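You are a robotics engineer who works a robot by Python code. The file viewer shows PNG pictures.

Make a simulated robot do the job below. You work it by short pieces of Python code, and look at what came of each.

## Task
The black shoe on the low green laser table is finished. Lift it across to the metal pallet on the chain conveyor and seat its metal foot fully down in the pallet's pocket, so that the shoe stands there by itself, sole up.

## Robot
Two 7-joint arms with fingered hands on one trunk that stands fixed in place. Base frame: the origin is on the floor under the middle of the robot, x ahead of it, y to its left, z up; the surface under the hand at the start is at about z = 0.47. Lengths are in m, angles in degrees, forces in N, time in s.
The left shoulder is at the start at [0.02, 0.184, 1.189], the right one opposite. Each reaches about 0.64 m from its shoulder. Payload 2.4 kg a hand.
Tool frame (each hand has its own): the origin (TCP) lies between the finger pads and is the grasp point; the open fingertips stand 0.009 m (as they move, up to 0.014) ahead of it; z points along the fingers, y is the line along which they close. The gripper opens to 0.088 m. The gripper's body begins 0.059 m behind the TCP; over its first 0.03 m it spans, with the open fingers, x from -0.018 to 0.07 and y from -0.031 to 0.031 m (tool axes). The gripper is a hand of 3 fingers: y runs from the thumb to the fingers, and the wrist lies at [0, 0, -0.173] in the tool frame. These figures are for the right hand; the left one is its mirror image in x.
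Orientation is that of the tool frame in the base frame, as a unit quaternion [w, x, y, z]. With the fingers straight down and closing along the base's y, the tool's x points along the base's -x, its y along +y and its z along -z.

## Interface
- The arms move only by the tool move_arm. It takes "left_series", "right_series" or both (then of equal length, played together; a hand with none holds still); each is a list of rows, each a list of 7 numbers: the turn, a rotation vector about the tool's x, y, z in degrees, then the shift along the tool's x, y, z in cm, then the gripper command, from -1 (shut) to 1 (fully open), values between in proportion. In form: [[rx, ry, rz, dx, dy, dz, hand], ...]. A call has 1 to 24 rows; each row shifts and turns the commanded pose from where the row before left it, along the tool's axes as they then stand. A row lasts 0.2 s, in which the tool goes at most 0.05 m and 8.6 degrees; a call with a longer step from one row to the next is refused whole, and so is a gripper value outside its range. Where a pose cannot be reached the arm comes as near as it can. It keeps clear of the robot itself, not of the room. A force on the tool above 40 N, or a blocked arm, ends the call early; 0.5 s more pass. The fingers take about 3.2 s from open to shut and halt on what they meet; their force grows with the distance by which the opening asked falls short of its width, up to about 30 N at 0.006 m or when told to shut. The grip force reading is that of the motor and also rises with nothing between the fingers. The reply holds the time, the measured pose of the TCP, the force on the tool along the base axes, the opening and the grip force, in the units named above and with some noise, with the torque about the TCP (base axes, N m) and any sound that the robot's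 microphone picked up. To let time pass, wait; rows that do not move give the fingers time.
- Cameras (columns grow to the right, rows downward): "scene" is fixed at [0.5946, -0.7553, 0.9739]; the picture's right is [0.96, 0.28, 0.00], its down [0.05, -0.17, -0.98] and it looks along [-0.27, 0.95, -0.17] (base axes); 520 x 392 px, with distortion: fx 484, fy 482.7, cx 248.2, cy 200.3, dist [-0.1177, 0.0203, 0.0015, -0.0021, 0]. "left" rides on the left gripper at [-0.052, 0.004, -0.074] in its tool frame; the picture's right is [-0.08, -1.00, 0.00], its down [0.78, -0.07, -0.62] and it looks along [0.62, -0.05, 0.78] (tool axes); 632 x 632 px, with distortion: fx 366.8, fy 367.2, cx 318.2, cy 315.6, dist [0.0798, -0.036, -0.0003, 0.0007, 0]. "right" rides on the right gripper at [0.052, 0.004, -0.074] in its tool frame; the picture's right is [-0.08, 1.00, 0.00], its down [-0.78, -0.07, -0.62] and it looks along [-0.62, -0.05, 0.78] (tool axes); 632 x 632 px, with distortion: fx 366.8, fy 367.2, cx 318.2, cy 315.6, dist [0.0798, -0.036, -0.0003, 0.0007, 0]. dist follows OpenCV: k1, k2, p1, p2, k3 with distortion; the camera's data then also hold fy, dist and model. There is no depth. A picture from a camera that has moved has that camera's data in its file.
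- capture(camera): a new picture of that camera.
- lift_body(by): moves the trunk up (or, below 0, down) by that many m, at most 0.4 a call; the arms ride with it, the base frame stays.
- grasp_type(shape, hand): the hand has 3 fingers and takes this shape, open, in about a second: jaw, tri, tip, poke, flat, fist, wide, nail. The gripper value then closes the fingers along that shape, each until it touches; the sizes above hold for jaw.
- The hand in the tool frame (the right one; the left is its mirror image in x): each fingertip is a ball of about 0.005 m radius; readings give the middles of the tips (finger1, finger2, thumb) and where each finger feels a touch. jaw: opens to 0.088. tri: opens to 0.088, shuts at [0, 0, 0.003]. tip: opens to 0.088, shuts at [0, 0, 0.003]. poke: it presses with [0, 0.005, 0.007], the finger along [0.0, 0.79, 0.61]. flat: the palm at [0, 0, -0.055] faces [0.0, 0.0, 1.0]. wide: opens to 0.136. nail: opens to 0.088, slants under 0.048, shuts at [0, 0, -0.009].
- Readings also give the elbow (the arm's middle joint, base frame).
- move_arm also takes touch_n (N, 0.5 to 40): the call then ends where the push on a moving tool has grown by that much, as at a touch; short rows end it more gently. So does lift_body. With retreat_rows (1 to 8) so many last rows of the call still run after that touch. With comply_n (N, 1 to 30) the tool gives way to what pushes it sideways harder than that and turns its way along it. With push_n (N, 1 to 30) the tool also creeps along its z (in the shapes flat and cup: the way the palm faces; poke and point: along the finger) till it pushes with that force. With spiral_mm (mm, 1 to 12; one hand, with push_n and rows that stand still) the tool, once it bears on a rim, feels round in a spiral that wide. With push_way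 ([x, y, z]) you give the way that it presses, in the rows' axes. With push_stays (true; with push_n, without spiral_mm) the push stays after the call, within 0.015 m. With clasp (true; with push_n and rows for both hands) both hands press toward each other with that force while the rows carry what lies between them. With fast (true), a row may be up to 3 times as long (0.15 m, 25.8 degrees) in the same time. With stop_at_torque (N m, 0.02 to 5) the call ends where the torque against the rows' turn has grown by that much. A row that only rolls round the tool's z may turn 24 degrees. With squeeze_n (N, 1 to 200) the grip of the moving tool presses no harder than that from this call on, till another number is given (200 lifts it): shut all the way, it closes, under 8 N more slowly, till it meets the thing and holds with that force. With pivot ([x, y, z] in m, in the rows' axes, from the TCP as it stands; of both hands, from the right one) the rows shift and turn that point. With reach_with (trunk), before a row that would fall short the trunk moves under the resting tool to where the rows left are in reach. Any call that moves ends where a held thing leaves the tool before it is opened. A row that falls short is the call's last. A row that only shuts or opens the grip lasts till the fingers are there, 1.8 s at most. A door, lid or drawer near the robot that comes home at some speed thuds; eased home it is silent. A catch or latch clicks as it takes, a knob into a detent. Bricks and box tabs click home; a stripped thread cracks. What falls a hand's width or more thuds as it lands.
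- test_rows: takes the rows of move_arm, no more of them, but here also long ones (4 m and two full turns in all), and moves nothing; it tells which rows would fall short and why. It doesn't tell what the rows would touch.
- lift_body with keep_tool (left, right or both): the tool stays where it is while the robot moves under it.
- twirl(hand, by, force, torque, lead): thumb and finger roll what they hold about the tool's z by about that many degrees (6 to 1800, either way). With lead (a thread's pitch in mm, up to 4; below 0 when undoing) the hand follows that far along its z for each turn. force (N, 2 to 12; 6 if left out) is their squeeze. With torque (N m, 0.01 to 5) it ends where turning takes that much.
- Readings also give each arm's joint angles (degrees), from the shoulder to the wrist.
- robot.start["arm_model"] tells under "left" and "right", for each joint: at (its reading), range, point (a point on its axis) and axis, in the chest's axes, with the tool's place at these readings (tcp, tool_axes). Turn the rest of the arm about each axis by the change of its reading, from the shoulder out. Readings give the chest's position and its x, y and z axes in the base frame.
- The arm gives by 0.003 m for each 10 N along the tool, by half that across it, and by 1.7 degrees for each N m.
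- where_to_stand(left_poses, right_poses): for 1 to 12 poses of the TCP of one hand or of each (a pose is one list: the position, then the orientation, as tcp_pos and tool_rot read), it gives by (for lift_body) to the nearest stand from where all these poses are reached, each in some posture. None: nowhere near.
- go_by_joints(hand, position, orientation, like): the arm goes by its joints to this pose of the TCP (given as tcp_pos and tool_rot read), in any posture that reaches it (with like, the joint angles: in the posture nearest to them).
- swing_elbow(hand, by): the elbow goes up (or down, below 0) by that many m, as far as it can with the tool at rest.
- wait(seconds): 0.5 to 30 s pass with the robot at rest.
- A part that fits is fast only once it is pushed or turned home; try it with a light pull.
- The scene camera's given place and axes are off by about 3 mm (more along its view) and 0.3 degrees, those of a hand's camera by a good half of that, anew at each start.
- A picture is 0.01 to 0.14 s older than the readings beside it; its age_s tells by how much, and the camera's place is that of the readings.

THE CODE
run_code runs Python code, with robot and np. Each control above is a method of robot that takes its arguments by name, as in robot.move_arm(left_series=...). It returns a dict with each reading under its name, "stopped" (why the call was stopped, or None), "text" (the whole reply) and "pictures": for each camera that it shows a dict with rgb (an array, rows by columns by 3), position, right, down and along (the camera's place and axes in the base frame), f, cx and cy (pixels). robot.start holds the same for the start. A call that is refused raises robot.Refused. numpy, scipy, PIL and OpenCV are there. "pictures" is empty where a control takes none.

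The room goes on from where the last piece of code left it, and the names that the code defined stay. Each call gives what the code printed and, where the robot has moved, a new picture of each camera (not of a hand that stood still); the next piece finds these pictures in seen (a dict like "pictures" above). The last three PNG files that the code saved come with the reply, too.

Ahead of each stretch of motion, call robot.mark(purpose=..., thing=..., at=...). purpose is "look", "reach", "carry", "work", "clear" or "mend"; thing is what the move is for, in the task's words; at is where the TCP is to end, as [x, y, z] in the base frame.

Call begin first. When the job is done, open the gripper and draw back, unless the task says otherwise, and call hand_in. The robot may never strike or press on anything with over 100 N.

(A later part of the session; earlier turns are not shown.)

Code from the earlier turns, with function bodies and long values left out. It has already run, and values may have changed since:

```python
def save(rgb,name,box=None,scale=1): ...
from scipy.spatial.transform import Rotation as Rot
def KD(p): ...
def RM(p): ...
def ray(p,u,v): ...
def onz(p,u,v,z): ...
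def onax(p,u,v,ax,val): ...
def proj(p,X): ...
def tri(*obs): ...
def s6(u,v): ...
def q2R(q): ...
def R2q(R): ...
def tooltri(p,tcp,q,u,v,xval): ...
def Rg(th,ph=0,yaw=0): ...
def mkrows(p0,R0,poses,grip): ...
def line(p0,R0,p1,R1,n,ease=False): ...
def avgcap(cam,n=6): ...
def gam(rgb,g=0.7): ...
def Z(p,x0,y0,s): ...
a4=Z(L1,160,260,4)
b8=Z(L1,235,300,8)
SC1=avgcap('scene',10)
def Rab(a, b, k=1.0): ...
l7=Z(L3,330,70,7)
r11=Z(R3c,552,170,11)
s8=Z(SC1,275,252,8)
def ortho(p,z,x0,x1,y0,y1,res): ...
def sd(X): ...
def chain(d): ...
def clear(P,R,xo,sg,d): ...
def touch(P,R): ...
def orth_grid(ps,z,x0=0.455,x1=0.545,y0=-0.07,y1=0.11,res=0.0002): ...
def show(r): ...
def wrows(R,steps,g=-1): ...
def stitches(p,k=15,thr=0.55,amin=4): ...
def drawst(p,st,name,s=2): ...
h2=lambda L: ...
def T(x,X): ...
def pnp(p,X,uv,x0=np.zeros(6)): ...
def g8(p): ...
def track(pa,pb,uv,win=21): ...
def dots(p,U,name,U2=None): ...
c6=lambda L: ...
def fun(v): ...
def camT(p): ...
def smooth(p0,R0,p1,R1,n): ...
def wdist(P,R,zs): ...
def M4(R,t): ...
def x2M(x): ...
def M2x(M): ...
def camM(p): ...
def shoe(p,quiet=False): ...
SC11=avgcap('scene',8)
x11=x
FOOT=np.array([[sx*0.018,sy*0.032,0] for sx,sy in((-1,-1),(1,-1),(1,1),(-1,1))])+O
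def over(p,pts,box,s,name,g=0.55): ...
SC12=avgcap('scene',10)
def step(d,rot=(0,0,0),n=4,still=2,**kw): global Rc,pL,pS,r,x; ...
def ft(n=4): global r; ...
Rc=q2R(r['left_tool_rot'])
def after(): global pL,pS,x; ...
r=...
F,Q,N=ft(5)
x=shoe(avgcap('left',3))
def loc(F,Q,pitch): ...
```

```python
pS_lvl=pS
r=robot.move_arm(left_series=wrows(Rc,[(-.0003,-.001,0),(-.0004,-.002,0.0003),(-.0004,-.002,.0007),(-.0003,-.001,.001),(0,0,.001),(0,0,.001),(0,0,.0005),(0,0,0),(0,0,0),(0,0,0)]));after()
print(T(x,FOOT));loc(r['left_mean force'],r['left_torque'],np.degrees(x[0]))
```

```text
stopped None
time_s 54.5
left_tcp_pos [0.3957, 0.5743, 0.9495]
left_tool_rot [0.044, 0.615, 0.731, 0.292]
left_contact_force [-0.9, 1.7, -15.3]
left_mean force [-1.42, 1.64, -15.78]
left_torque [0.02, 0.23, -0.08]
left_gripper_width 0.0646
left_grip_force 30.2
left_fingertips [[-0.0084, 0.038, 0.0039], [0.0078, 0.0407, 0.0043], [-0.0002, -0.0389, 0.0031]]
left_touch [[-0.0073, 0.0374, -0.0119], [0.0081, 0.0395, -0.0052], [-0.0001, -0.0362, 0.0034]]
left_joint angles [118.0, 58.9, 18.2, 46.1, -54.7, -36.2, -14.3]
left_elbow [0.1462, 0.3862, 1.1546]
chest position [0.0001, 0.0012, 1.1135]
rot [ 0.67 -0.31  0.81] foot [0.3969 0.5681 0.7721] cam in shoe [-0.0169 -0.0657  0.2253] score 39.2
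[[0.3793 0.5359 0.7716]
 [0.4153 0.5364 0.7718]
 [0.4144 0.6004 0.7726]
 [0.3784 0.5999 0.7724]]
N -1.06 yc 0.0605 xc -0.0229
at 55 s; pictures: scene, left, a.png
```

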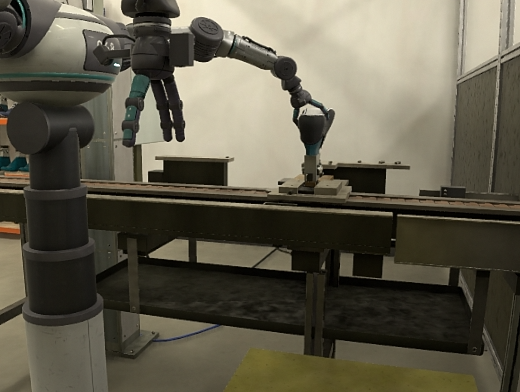

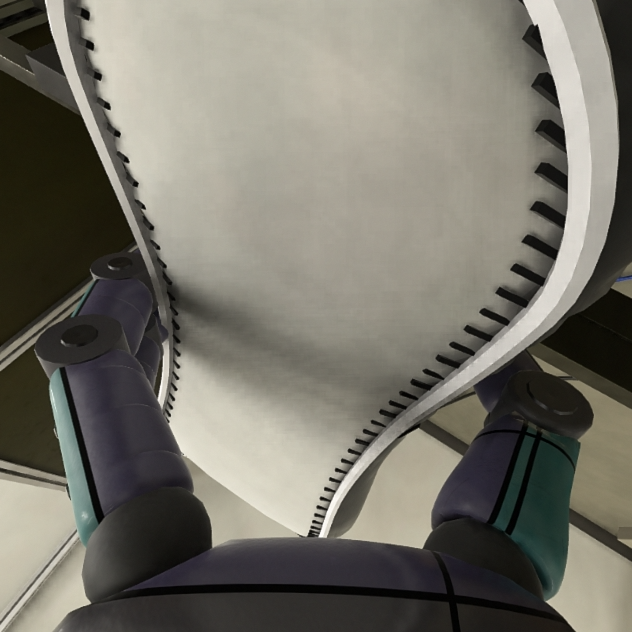

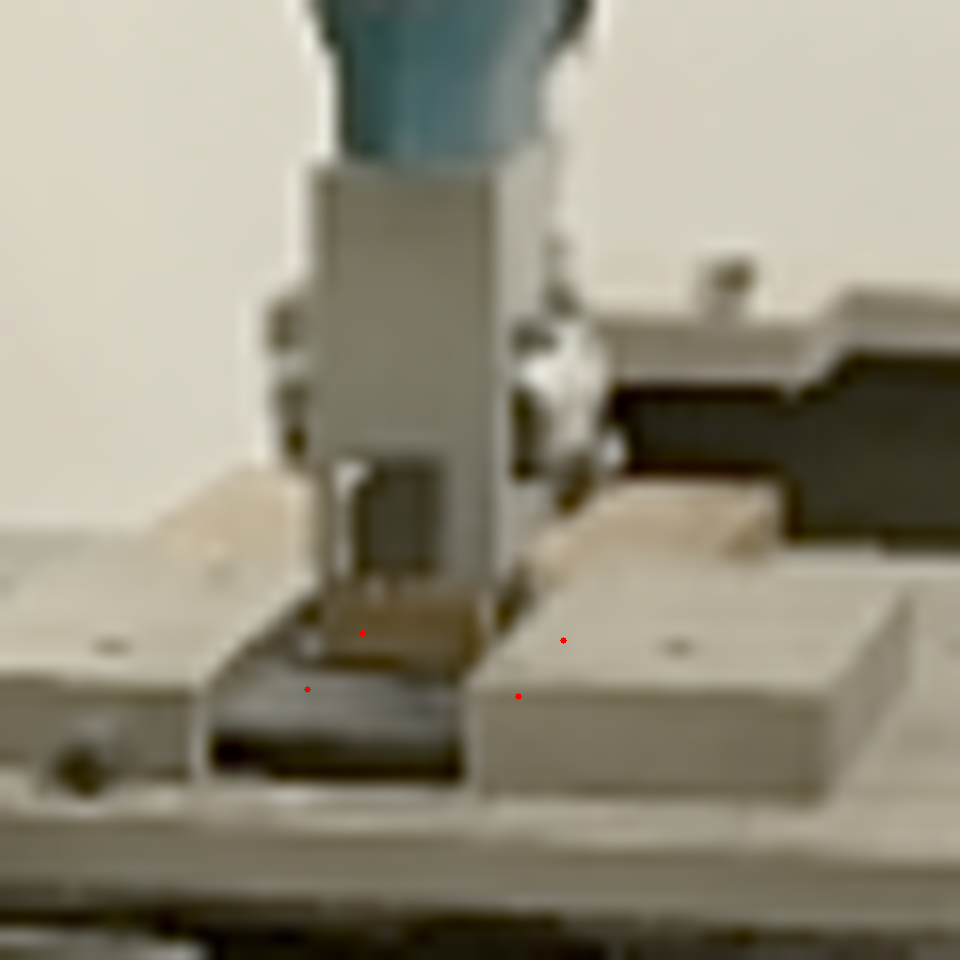

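```python
step([-0.0012,0.001,-0.0115],(0,0,-0.7),n=8,still=3,touch_n=24);print(T(x,FOOT))
loc(r.get('left_mean force',r['left_contact_force']),r['left_torque'],np.degrees(x[0]))
```

```text
stopped stopped in row 8 (left hand): the held thing left the tool; the commanded pose is now the measured one
time_s 56.5
left_tcp_pos [0.3936, 0.5757, 0.9411]
left_tool_rot [0.049, 0.618, 0.728, 0.292]
left_contact_force [-2.0, -1.2, 0.7]
left_torque [0.0, 0.0, 0.01]
left_gripper_width 0.0
left_grip_force 1.7
left_fingertips [[-0.0082, 0.0041, 0.0033], [0.0079, 0.004, 0.001], [0.0, 0.004, -0.0031]]
left_joint angles [114.4, 59.4, 20.5, 44.4, -52.5, -35.2, -17.1]
left_elbow [0.1469, 0.3844, 1.1468]
chest position [-0.0007, 0.0001, 1.1132]
>> stopped in row 8 (left hand): the held thing left the tool; the commanded pose is now the measured one
rot [4.53 3.19 4.75] foot [0.3706 0.5842 0.7622] cam in shoe [-0.0114 -0.0661  0.2321] score 1.6
[[0.3553 0.5509 0.7605]
 [0.3911 0.5539 0.7586]
 [0.386  0.6175 0.7638]
 [0.3501 0.6145 0.7657]]
N 15.42 yc 0.0294 xc 0.023
at 57 s; pictures: scene, left, a.png
```

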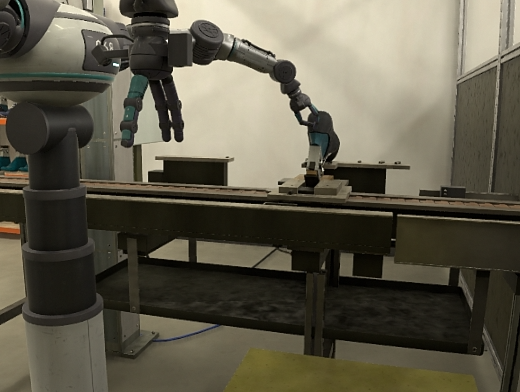

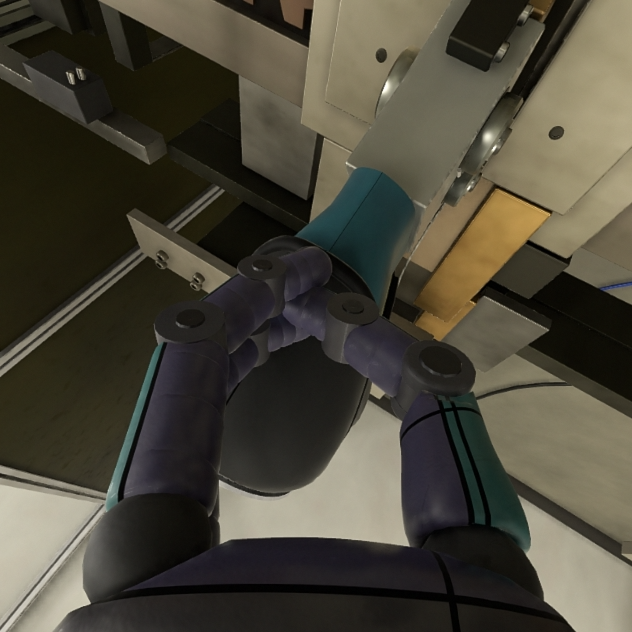

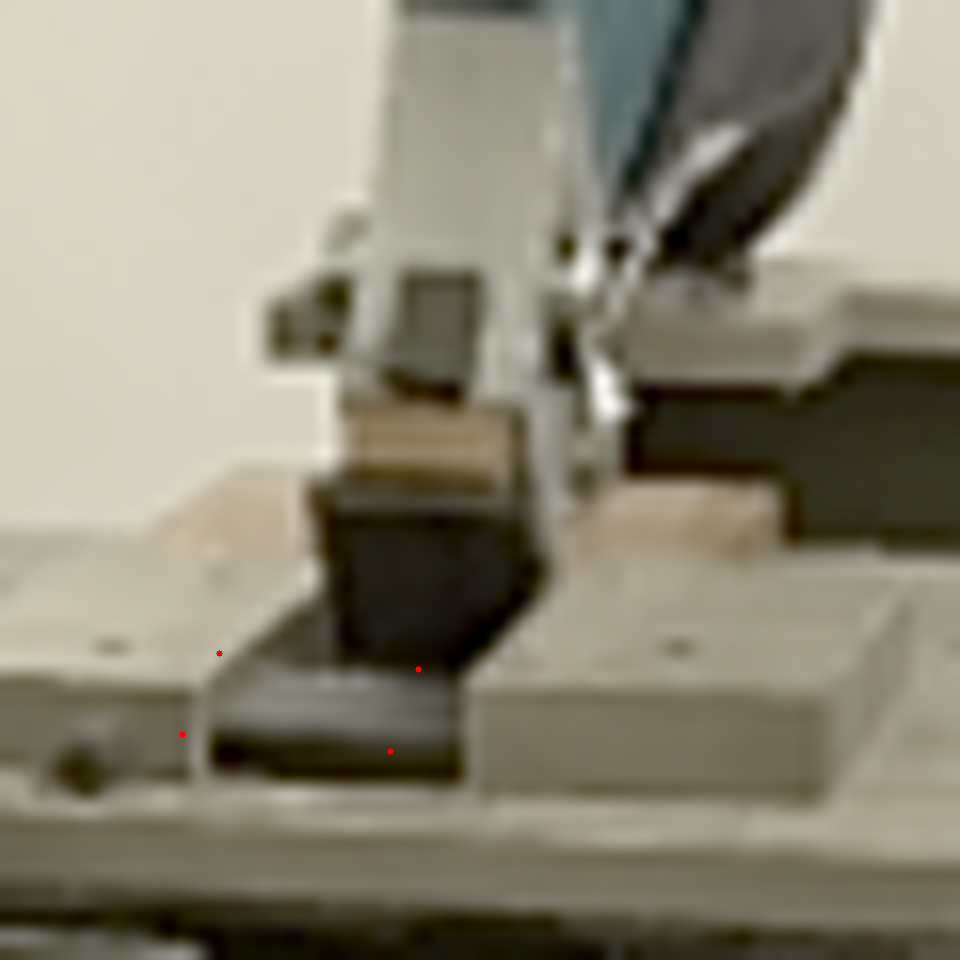

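```python
print(r['text'])
A1=avgcap('left',8);B1=avgcap('scene',10)
r=robot.wait(seconds=1.0);show(r)
A2=avgcap('left',8);B2=avgcap('scene',12)
pts=[(347,163),(381,174),(486,71),(501,50),(426,205),(290,490)]
print(track(A1,A2,pts)-np.array(pts))
save(gam(A2['rgb'],0.6),'a.png',None,2)
save(gam(B2['rgb'],0.55),'b.png',(270,85,370,205),10)
save(gam(A2['rgb'],0.6),'c.png',(330,0,600,270),4)
```

```text
time_s: 56.5
left_tcp_pos: [0.3936, 0.5757, 0.9411]
left_tool_rot: [0.049, 0.618, 0.728, 0.292]
left_contact_force: [-2.0, -1.2, 0.7]
left_torque: [0.0, 0.0, 0.01]
left_gripper_width: 0.0
left_grip_force: 1.7
left_shape: jaw
left_fingertips: [[-0.0082, 0.0041, 0.0033], [0.0079, 0.004, 0.001], [0.0, 0.004, -0.0031]]
left_joint angles: [114.4, 59.4, 20.5, 44.4, -52.5, -35.2, -17.1]
left_elbow: [0.1469, 0.3844, 1.1468]
right_tcp_pos: [0.3637, -0.303, 0.9467]
right_tool_rot: [0.0, 0.0, 1.0, 0.0]
right_contact_force: [1.1, -0.1, -0.3]
right_torque: [-0.02, 0.0, -0.01]
right_gripper_width: 0.0879
right_grip_force: 0.0
right_shape: jaw
right_fingertips: [[0.0075, 0.0491, 0.0047], [-0.0073, 0.0491, 0.0043], [0.0002, -0.05, 0.0042]]
right_joint angles: [137.1, 28.5, 2.2, 89.6, -30.1, -48.5, -87.6]
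right_elbow: [0.1841, -0.295, 1.2487]
left joints allow a turn about the tool's z of: [160.0, -230.0]
trunk travel left (down, up): [-0.327, 0.503]
chest position: [-0.0007, 0.0001, 1.1132]
chest axes: [[1.0, 0.0001, 0.0001], [-0.0001, 1.0, 0.0003], [-0.0001, -0.0003, 1.0]]
stopped in row 8 (left hand): the held thing left the tool; the commanded pose is now the measured one
stopped None
time_s 57.8
left_tcp_pos [0.3941, 0.5755, 0.9416]
left_tool_rot [0.049, 0.618, 0.729, 0.291]
left_contact_force [-0.9, -2.6, 2.0]
left_mean force [-1.1, -1.84, 2.01]
left_torque [0.03, -0.01, -0.02]
left_gripper_width 0.0
left_grip_force 3.2
left_fingertips [[-0.0084, 0.0029, 0.0027], [0.008, 0.0057, 0.0022], [0.0004, 0.0057, -0.0009]]
left_joint angles [114.6, 59.4, 20.4, 44.4, -52.6, -35.1, -17.0]
left_elbow [0.1491, 0.3862, 1.1422]
chest position [-0.0006, 0.0001, 1.1132]
[[ 0.7792  0.3371]
 [ 0.9197  0.3948]
 [ 1.1421  0.4606]
 [ 0.5609  0.6049]
 [ 0.4764  0.1006]
 [ 0.6777 -0.4333]]
at 58 s; pictures: scene, a.png, b.png, c.png
```

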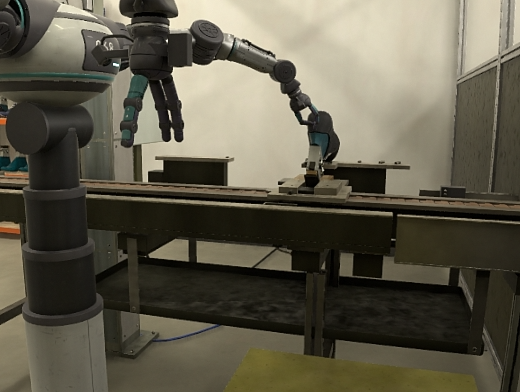

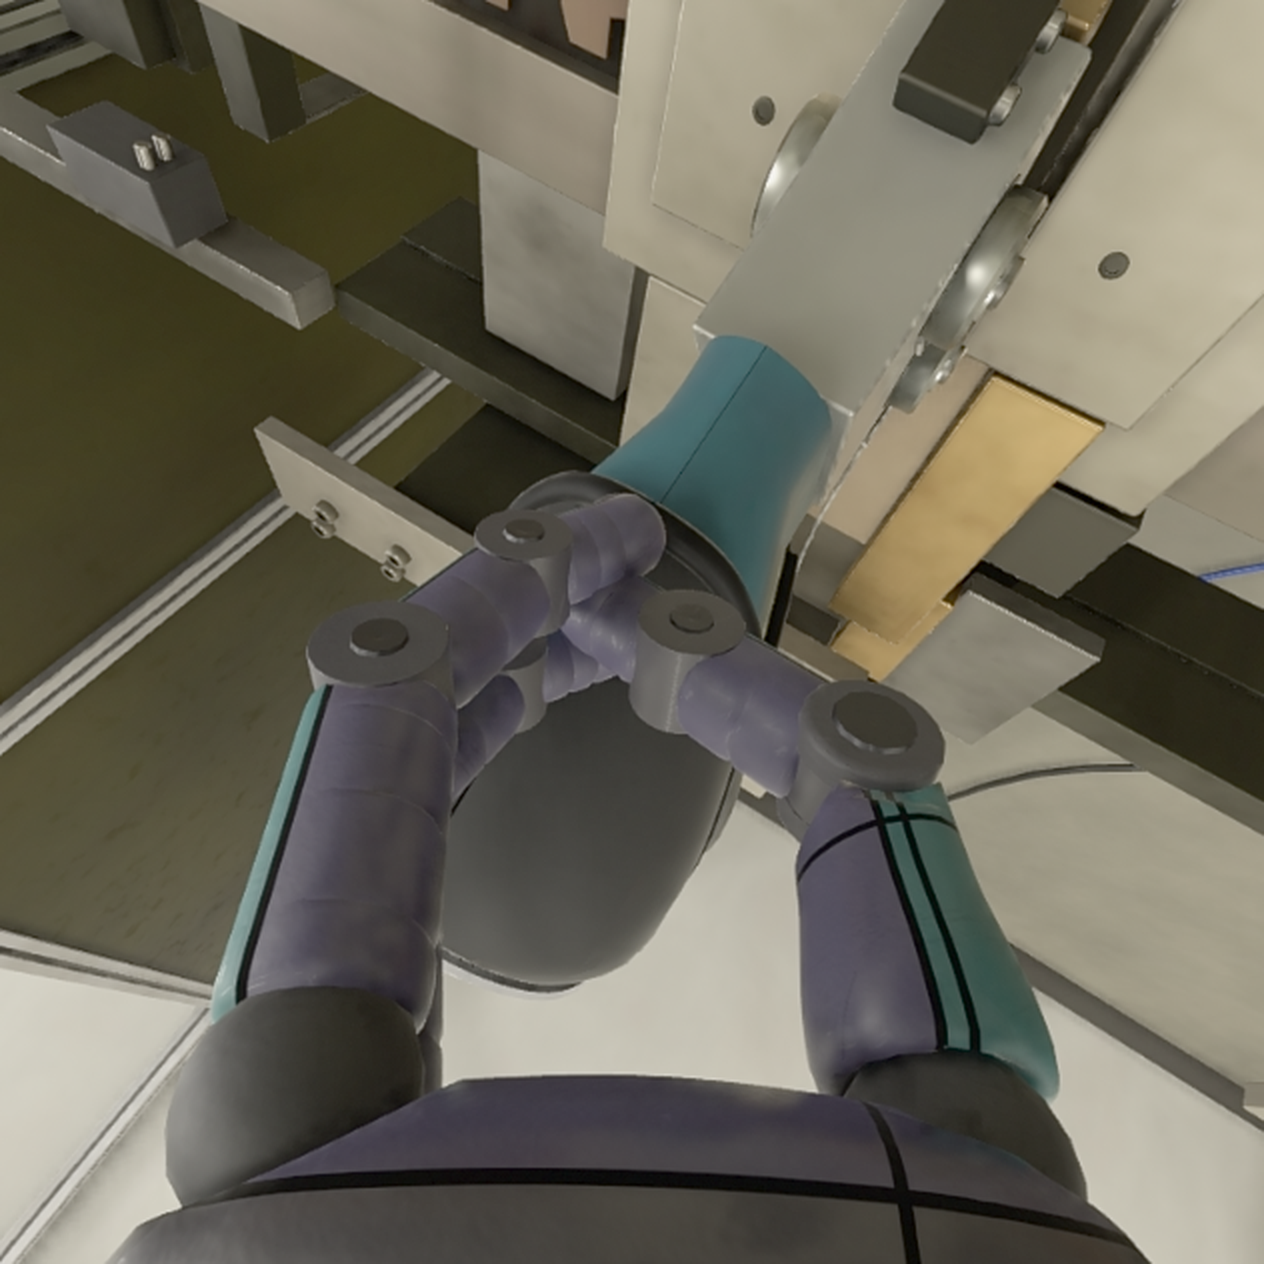

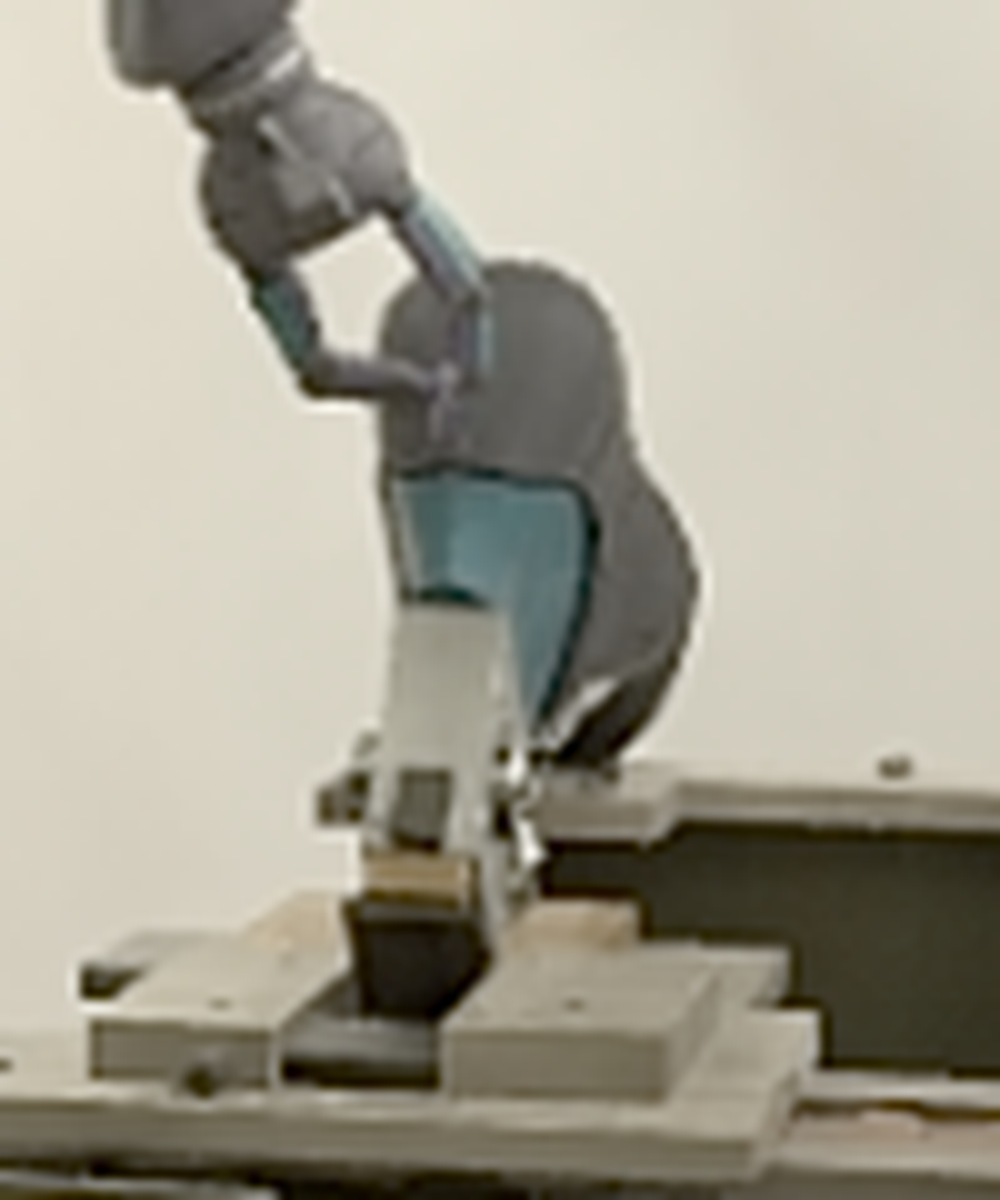

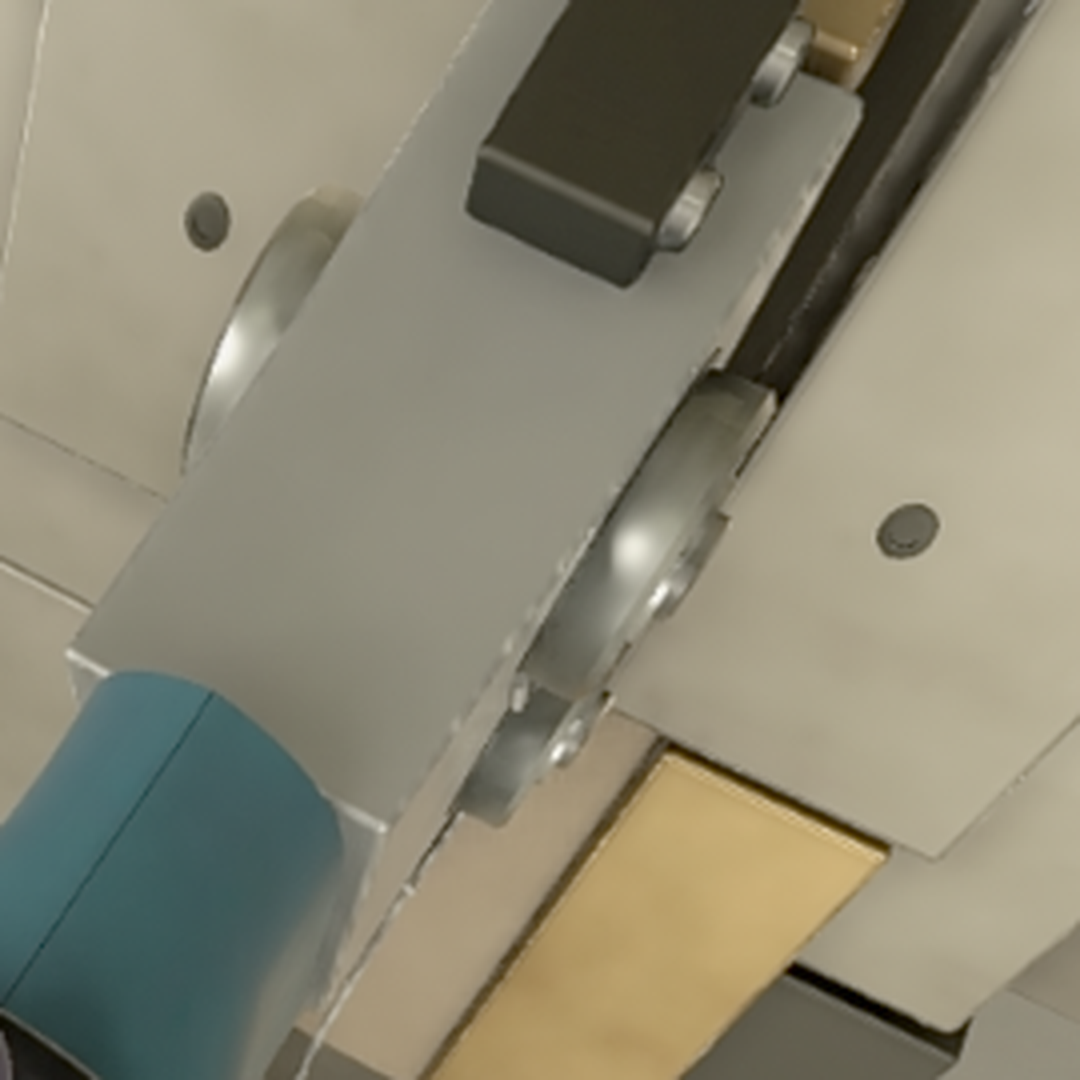

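```python
c4=Z(A2,330,0,4);a2=Z(A2,0,0,2);b10=Z(B2,270,85,10);s14=Z(SC11,290,150,14)
def inshoe(p,x):
    M=np.linalg.inv(x2M(x))@camM(p);q=dict(p);q['position']=M[:3,3];q['right'],q['down'],q['along']=M[:3,0],M[:3,1],M[:3,2];return q
s14s=Z(inshoe(SC11,x11),290,150,14)
print('model pts')
for n,o in dict(topL=[l7(308,192),r11(665,635),s14s(230,124)],topR=[s14s(522,130),s8(378,975),r11(430,830)],lugTL=[l7(392,158),r11(298,478),s14s(295,585)],lugTR=[l7(275,135),r11(256,630),s14s(435,592)],bodyBL=[l7(503,222),r11(312,305),s14s(228,765)],footHL=[l7(568,233),r11(245,202),s14s(203,935)]).items():
    print(n,*tri(*o),'| w/o scene',tri(*o[:2])[0])
print('now')
for n,o in dict(topL=[c4(384,828),b10(400,606)],topR=[c4(68,653),b10(502,612)],lugTL=[c4(652,232),b10(398,770)],lugTR=[c4(482,148),b10(452,772)],heel=[a2(545,993),b10(515,262)],toe=[b10(600,765),b10(600,765)]).items():
    if n!='toe': print(n,*tri(*o))
print('pallet: L1+A2')
for n,o in dict(Rh2=[a4(315,585),c4(207,221)],Lh2=[a4(650,595),c4(908,531)],LjawFR=[b8(548,1000),c4(610,708)],LjawFL=[a4(740,668),c4(937,858)],RjawFR=[a4(222,655),a2(653,203)],plateFR=[a4(163,665),a2(605,248)],plateFL=[a4(803,688),a2(1135,518)],brassNR=[a4(611,672),c4(668,757)],brassNL=[a4(720,675),c4(886,857)]).items(): print(n,*tri(*o))
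```

```text
model pts
topL [ 0.4842 -0.0453  0.5621] [0.0014, 0.0021, 0.0016] | w/o scene [ 0.4862 -0.0431  0.556 ]
topR [ 0.5118 -0.0496  0.5612] [0.0058, 0.0063, 0.0112] | w/o scene [ 0.5147 -0.0411  0.5632]
lugTL [ 0.4924 -0.0435  0.5119] [0.0021, 0.003, 0.0016] | w/o scene [ 0.496  -0.04    0.5017]
lugTR [ 0.5073 -0.043   0.5119] [0.0014, 0.0021, 0.0014] | w/o scene [ 0.5097 -0.0408  0.5051]
bodyBL [ 0.4842 -0.0355  0.4914] [0.0014, 0.0019, 0.001] | w/o scene [ 0.4863 -0.0333  0.4848]
footHL [ 0.4814 -0.0327  0.4719] [0.0013, 0.0017, 0.0008] | w/o scene [ 0.4832 -0.0306  0.4657]
now
topL [0.3863 0.577  0.8917] [0.0017, 0.0017]
topR [0.415  0.5773 0.8904] [0.0013, 0.0013]
lugTL [0.3914 0.5529 0.8487] [0.0006, 0.0006]
lugTR [0.4062 0.5525 0.8485] [0.0007, 0.0007]
heel [0.3872 0.7607 0.9782] [0.012, 0.012]
pallet: L1+A2
Rh2 [0.4472 0.5942 0.7848] [0.0001, 0.0001]
Lh2 [0.3543 0.5941 0.7831] [0.0003, 0.0003]
LjawFR [0.3727 0.6308 0.7794] [0.0011, 0.0011]
LjawFL [0.3244 0.6295 0.7805] [0.0002, 0.0002]
RjawFR [0.475  0.6297 0.783 ] [0.0004, 0.0004]
plateFR [0.5005 0.6656 0.7624] [0.0003, 0.0003]
plateFL [0.2974 0.6683 0.7596] [0.0003, 0.0003]
brassNR [0.362  0.6316 0.7824] [0.0008, 0.0008]
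brassNL [0.33   0.6315 0.7819] [0.0004, 0.0004]
at 58 s; pictures: none, as the robot has not moved
```

```python
robot.mark(purpose='mend',thing='black shoe tipped forward in the pallet',at=[0.397,0.562,0.822])
pm=np.array(r['left_tcp_pos']);Rc=q2R(r['left_tool_rot'])
def Re(e,ax=0.09):
    z=np.array([ax,np.cos(np.radians(e)),-np.sin(np.radians(e))]);z[1:]*=np.sqrt(1-ax*ax)
    y=np.array([1.,0,0])-z[0]*z;y/=np.linalg.norm(y);return Rot.from_matrix(np.stack([np.cross(y,z),y,z],1))
pb=pm+[-0.018,-0.055,0.004]
poses=[(pm+[-0.001,-0.004,0.002],Rc),(pm+[-0.004,-0.013,0.005],Rc),(pm+[-0.009,-0.027,0.006],Rc),(pm+[-0.014,-0.042,0.006],Rc),(pm+[-0.017,-0.051,0.005],Rc),(pb,Rc)]
r=robot.move_arm(left_series=mkrows(pm,Rc,poses,[-1,-1,-0.8,-0.6,-0.4,-0.3]));show(r)
A3=avgcap('left',6);B3=avgcap('scene',10)
save(gam(A3['rgb'],0.6),'a.png',None,2)
save(np.hstack([gam(p['rgb'],0.55)[100:200,295:345] for p in (B2,B3)]),'b.png',None,10)
```

```text
stopped None
time_s 60.2
left_tcp_pos [0.3757, 0.5211, 0.9423]
left_tool_rot [0.05, 0.619, 0.728, 0.291]
left_contact_force [-0.2, -0.1, -0.4]
left_torque [0.03, -0.01, -0.02]
left_gripper_width 0.0289
left_grip_force 0.0
left_fingertips [[-0.0085, 0.0199, 0.0038], [0.0077, 0.0213, 0.0043], [0.0005, -0.0204, 0.0037]]
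left_joint angles [139.7, 53.7, -8.1, 76.7, -70.8, -23.1, 14.7]
left_elbow [0.1284, 0.3784, 1.2012]
chest position [-0.0003, 0.0005, 1.1132]
at 60 s; pictures: scene, left, a.png, b.png
```

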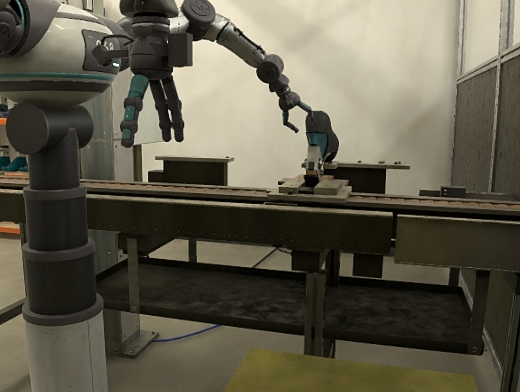

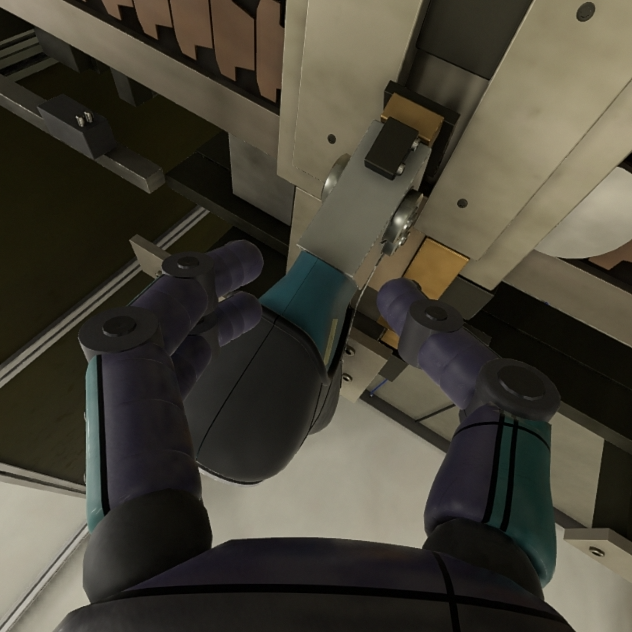

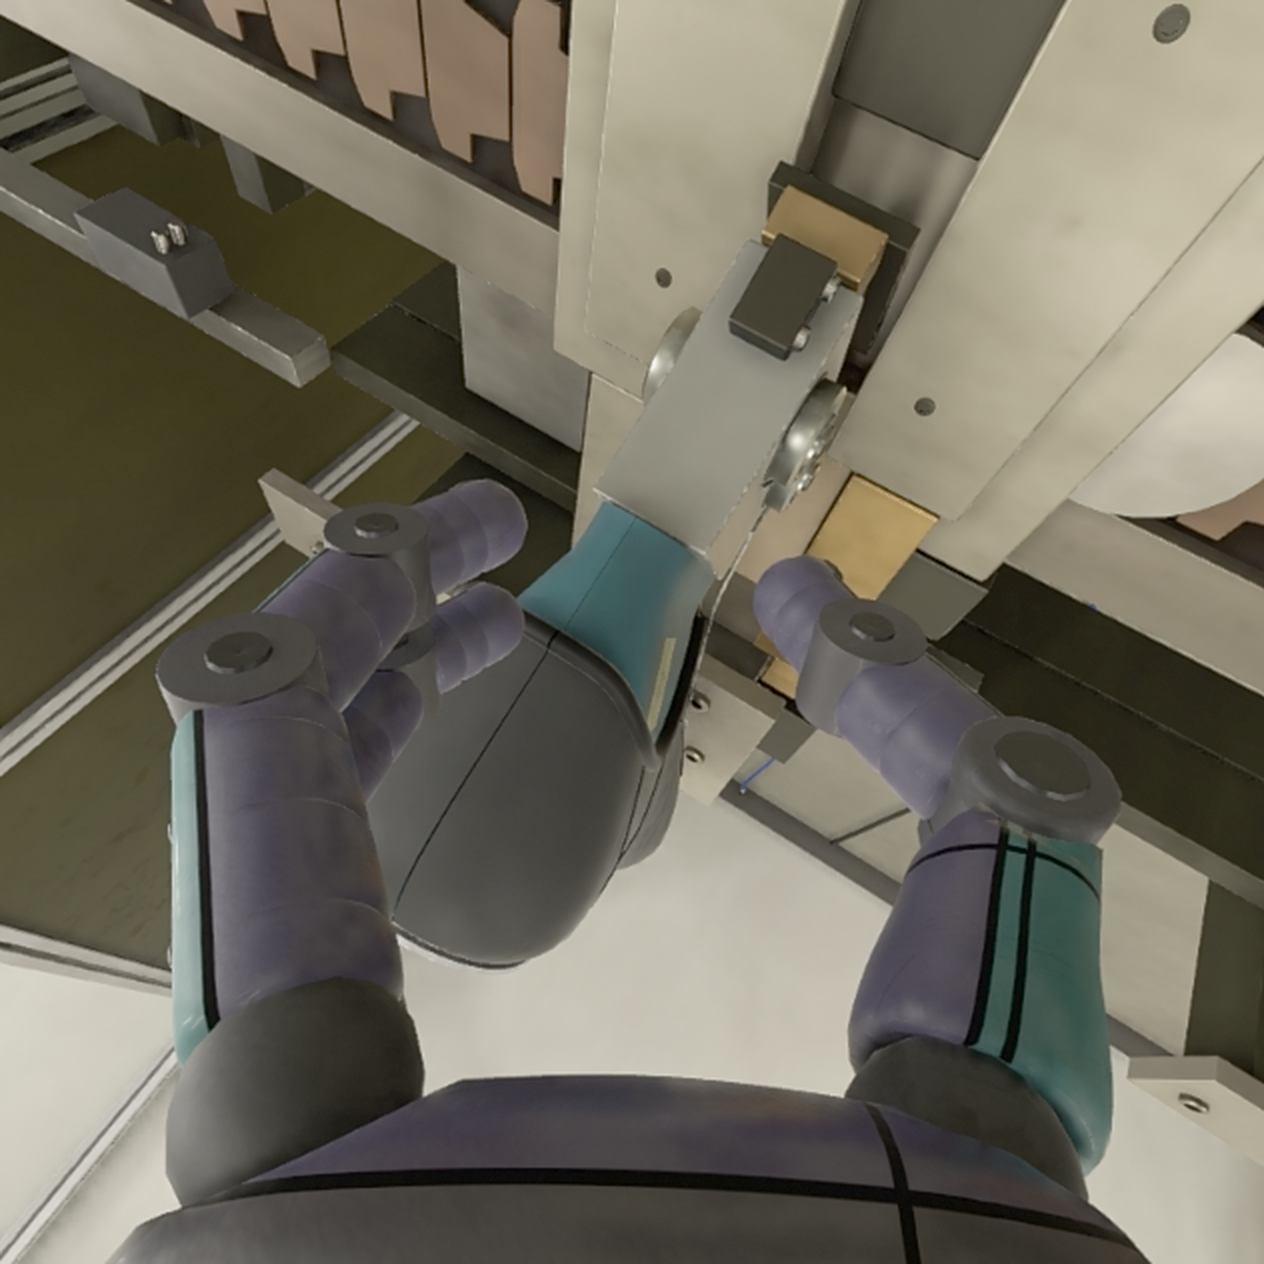

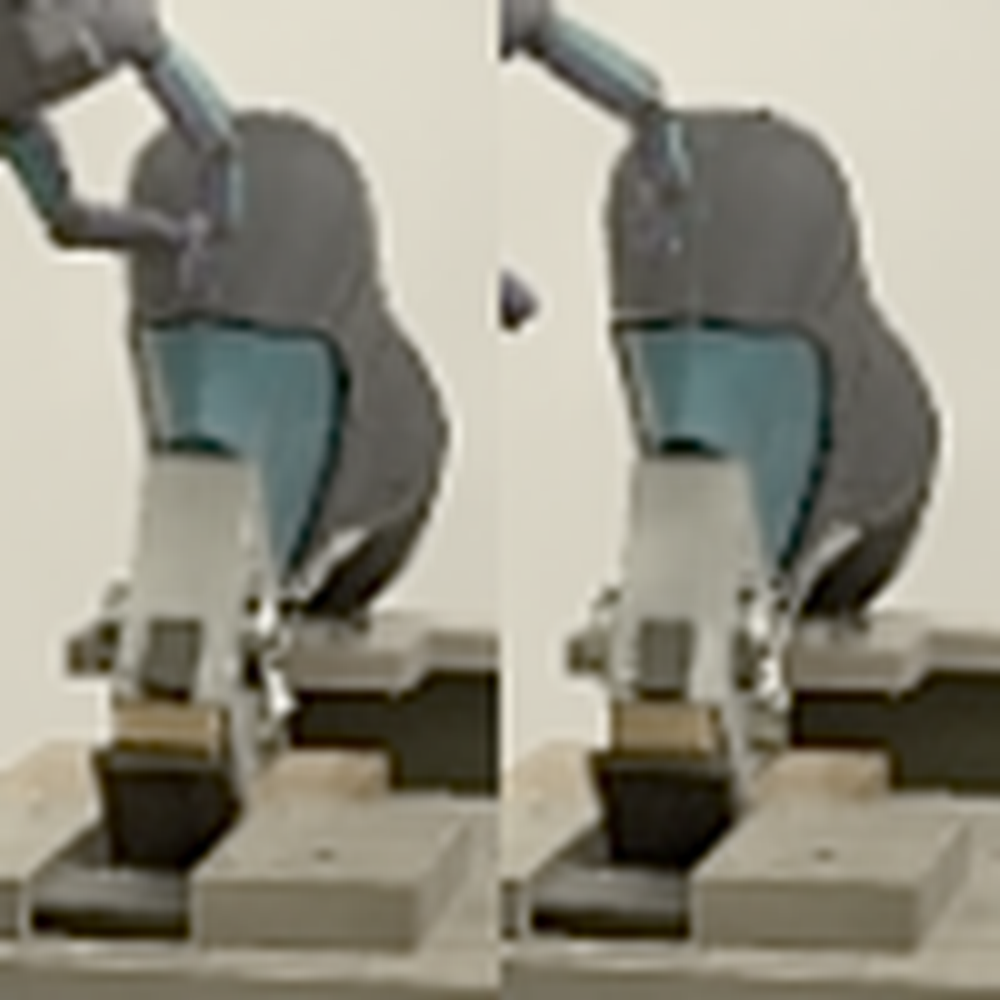

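```python
r=robot.grasp_type(shape='tip',hand='left');show(r)
r=robot.lift_body(by=-0.18,keep_tool='left');show(r)
pm=np.array(r['left_tcp_pos']);Rc=q2R(r['left_tool_rot'])
RP=Re(43,0.09);zp=RP.apply([0,0,1]);pin=np.array([0.396,0.562,0.823]);pp=pin-0.055*zp
print(wdist(pin,RP,0.933))
t=robot.test_rows(left_series=mkrows(pm,Rc,line(pm,Rc,pp,RP,8,True)+line(pp,RP,pin,RP,3)+line(pin,RP,[0.396,0.55,0.792],RP,2),0.3))['text'];print(t)
if t.startswith('every'):
    r=robot.move_arm(left_series=mkrows(pm,Rc,line(pm,Rc,pp,RP,8,True),0.2));show(r);Rc=RP
    A4=avgcap('left',6);B4=avgcap('scene',10)
    save(gam(A4['rgb'],0.6),'a.png',None,2);save(gam(B4['rgb'],0.55),'b.png',(260,95,370,215),9)
```

```text
stopped None
time_s 61.1
left_tcp_pos [0.3757, 0.5211, 0.9424]
left_tool_rot [0.05, 0.619, 0.728, 0.291]
left_contact_force [0.5, -0.7, 0.4]
left_torque [-0.01, -0.02, 0.0]
left_gripper_width 0.0824
left_grip_force 0.1
left_fingertips [[-0.0079, 0.0486, 0.0042], [0.0081, 0.0478, 0.0037], [-0.0007, -0.049, 0.0029]]
left_joint angles [139.7, 53.7, -8.1, 76.7, -70.8, -23.1, 14.7]
left_elbow [0.1309, 0.3782, 1.2045]
chest position [-0.0003, 0.0005, 1.1132]
stopped None
time_s 64.3
left_tcp_pos [0.3771, 0.5216, 0.9429]
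left_tool_rot [0.05, 0.619, 0.728, 0.291]
left_contact_force [-0.3, 0.3, -0.6]
left_torque [0.03, 0.01, 0.01]
left_gripper_width 0.0879
left_grip_force 0.1
left_fingertips [[-0.0084, 0.0487, 0.004], [0.0075, 0.0494, 0.0032], [0.0, -0.0494, 0.0026]]
left_joint angles [159.2, 48.9, 0.8, 62.0, -58.3, -56.9, -6.9]
left_elbow [0.0974, 0.3635, 1.0701]
chest position [-0.0009, -0.0007, 0.9322]
0.43898619757382834
every row is in reach
left fingertips at the last pose, as now bent (base frame): [[0.444, 0.544, 0.786], [0.444, 0.554, 0.799], [0.345, 0.555, 0.787]]
stopped None
time_s 66.2
left_tcp_pos [0.3909, 0.5225, 0.8604]
left_tool_rot [-0.252, 0.66, 0.636, 0.311]
left_contact_force [-0.2, -0.9, -0.2]
left_torque [0.04, -0.05, 0.02]
left_gripper_width 0.0521
left_grip_force 0.0
left_fingertips [[-0.0077, 0.0304, 0.0028], [0.0078, 0.0314, 0.0045], [0.001, -0.0321, 0.0032]]
left_joint angles [134.0, 31.3, -8.5, 65.6, -71.6, -51.7, 7.9]
left_elbow [0.1837, 0.3137, 1.0559]
chest position [-0.0009, -0.0008, 0.9323]
at 66 s; pictures: scene, right, left, a.png, b.png
```

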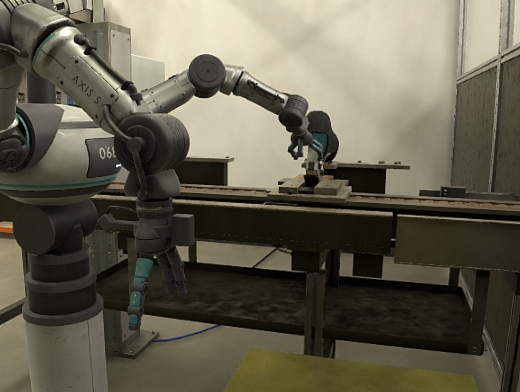

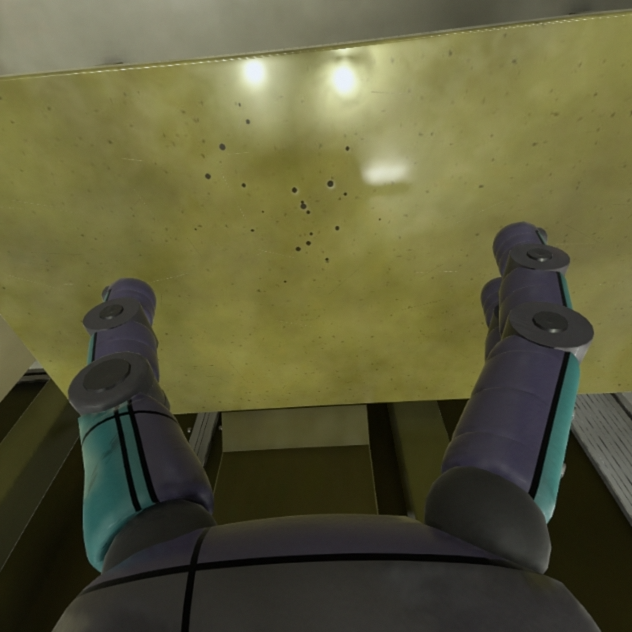

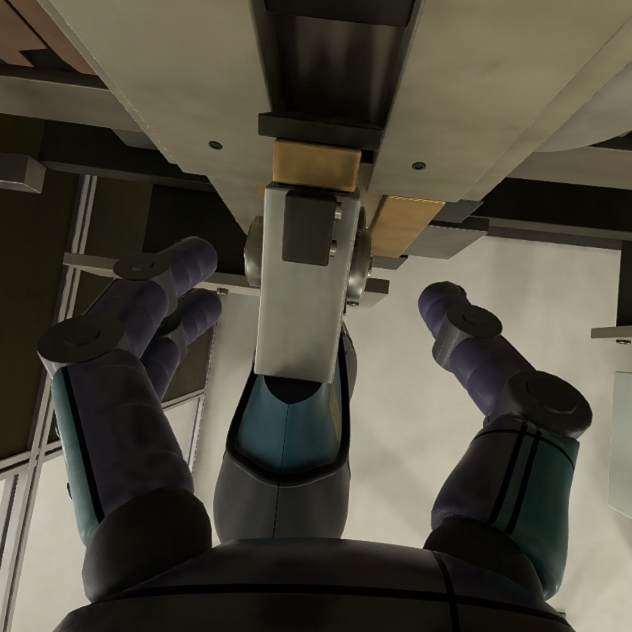

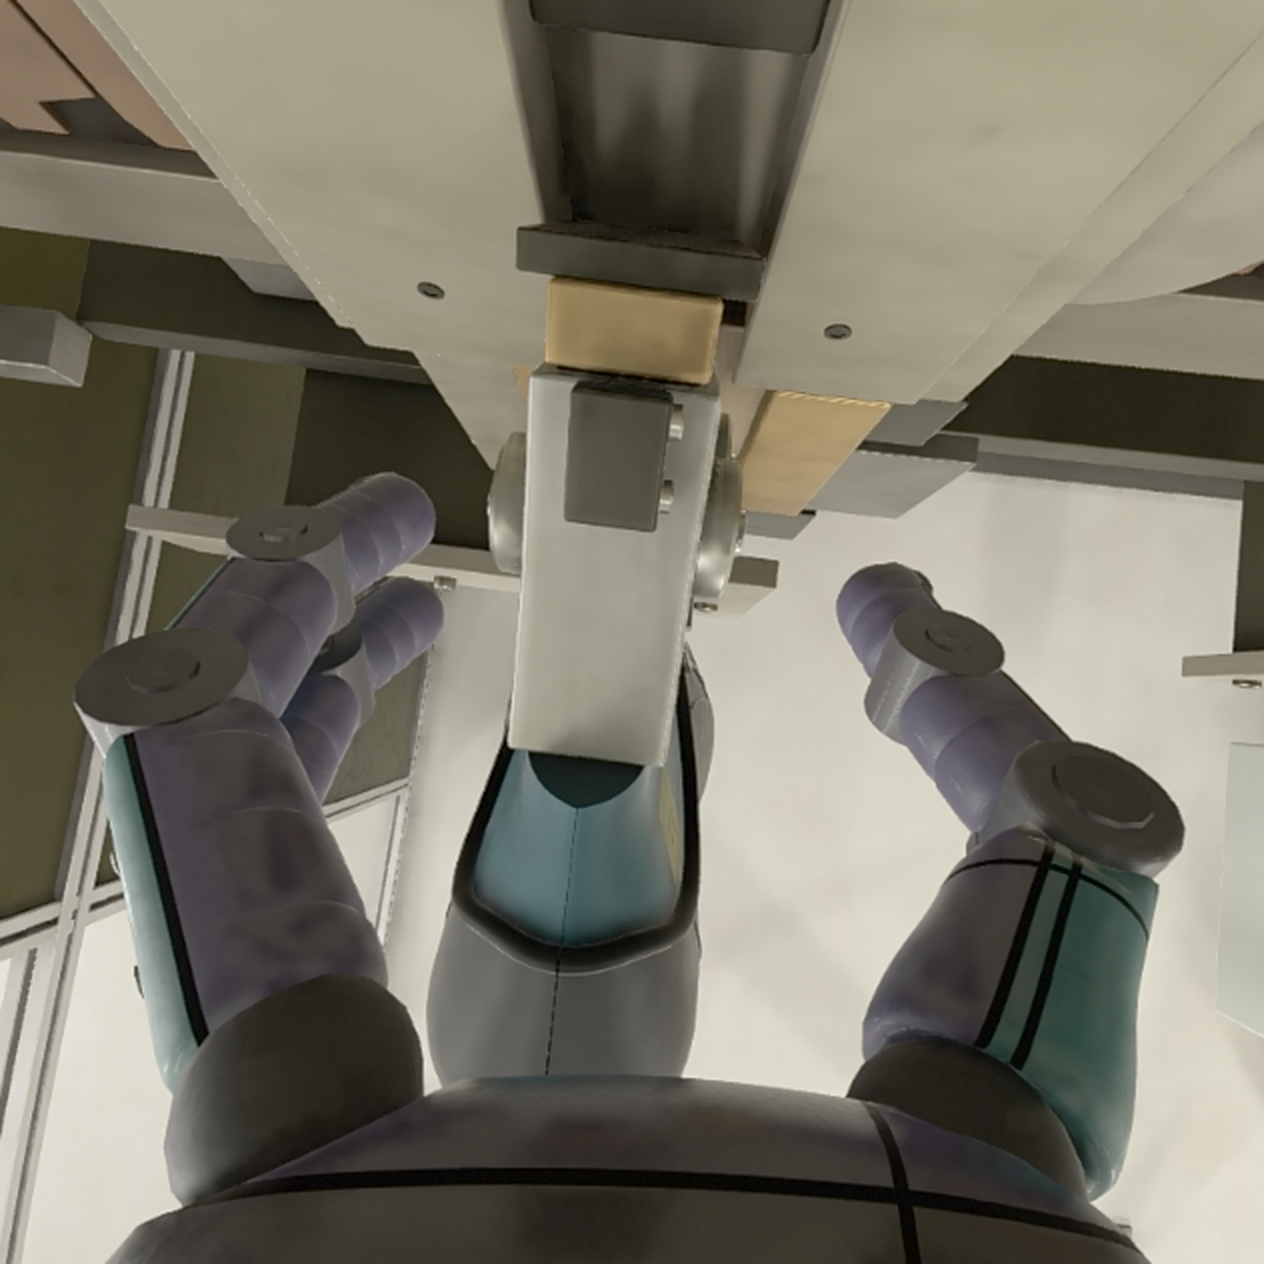

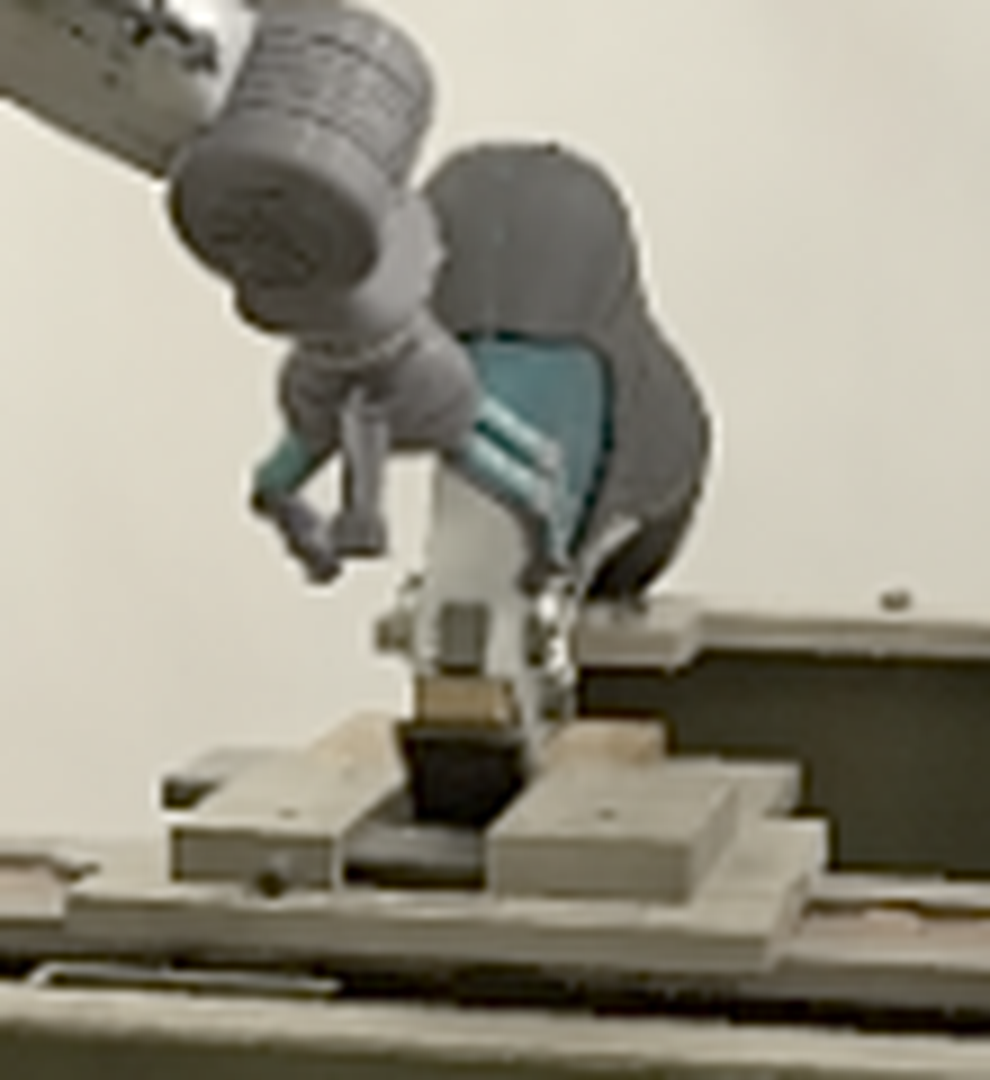

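```python
save(gam(A3['rgb'],0.5),'a.png',(310,20,510,280),4.5)
save(gam(A4['rgb'],0.45),'b.png',(200,0,440,320),3.8)
```

```text
at 66 s; pictures: a.png, b.png
```

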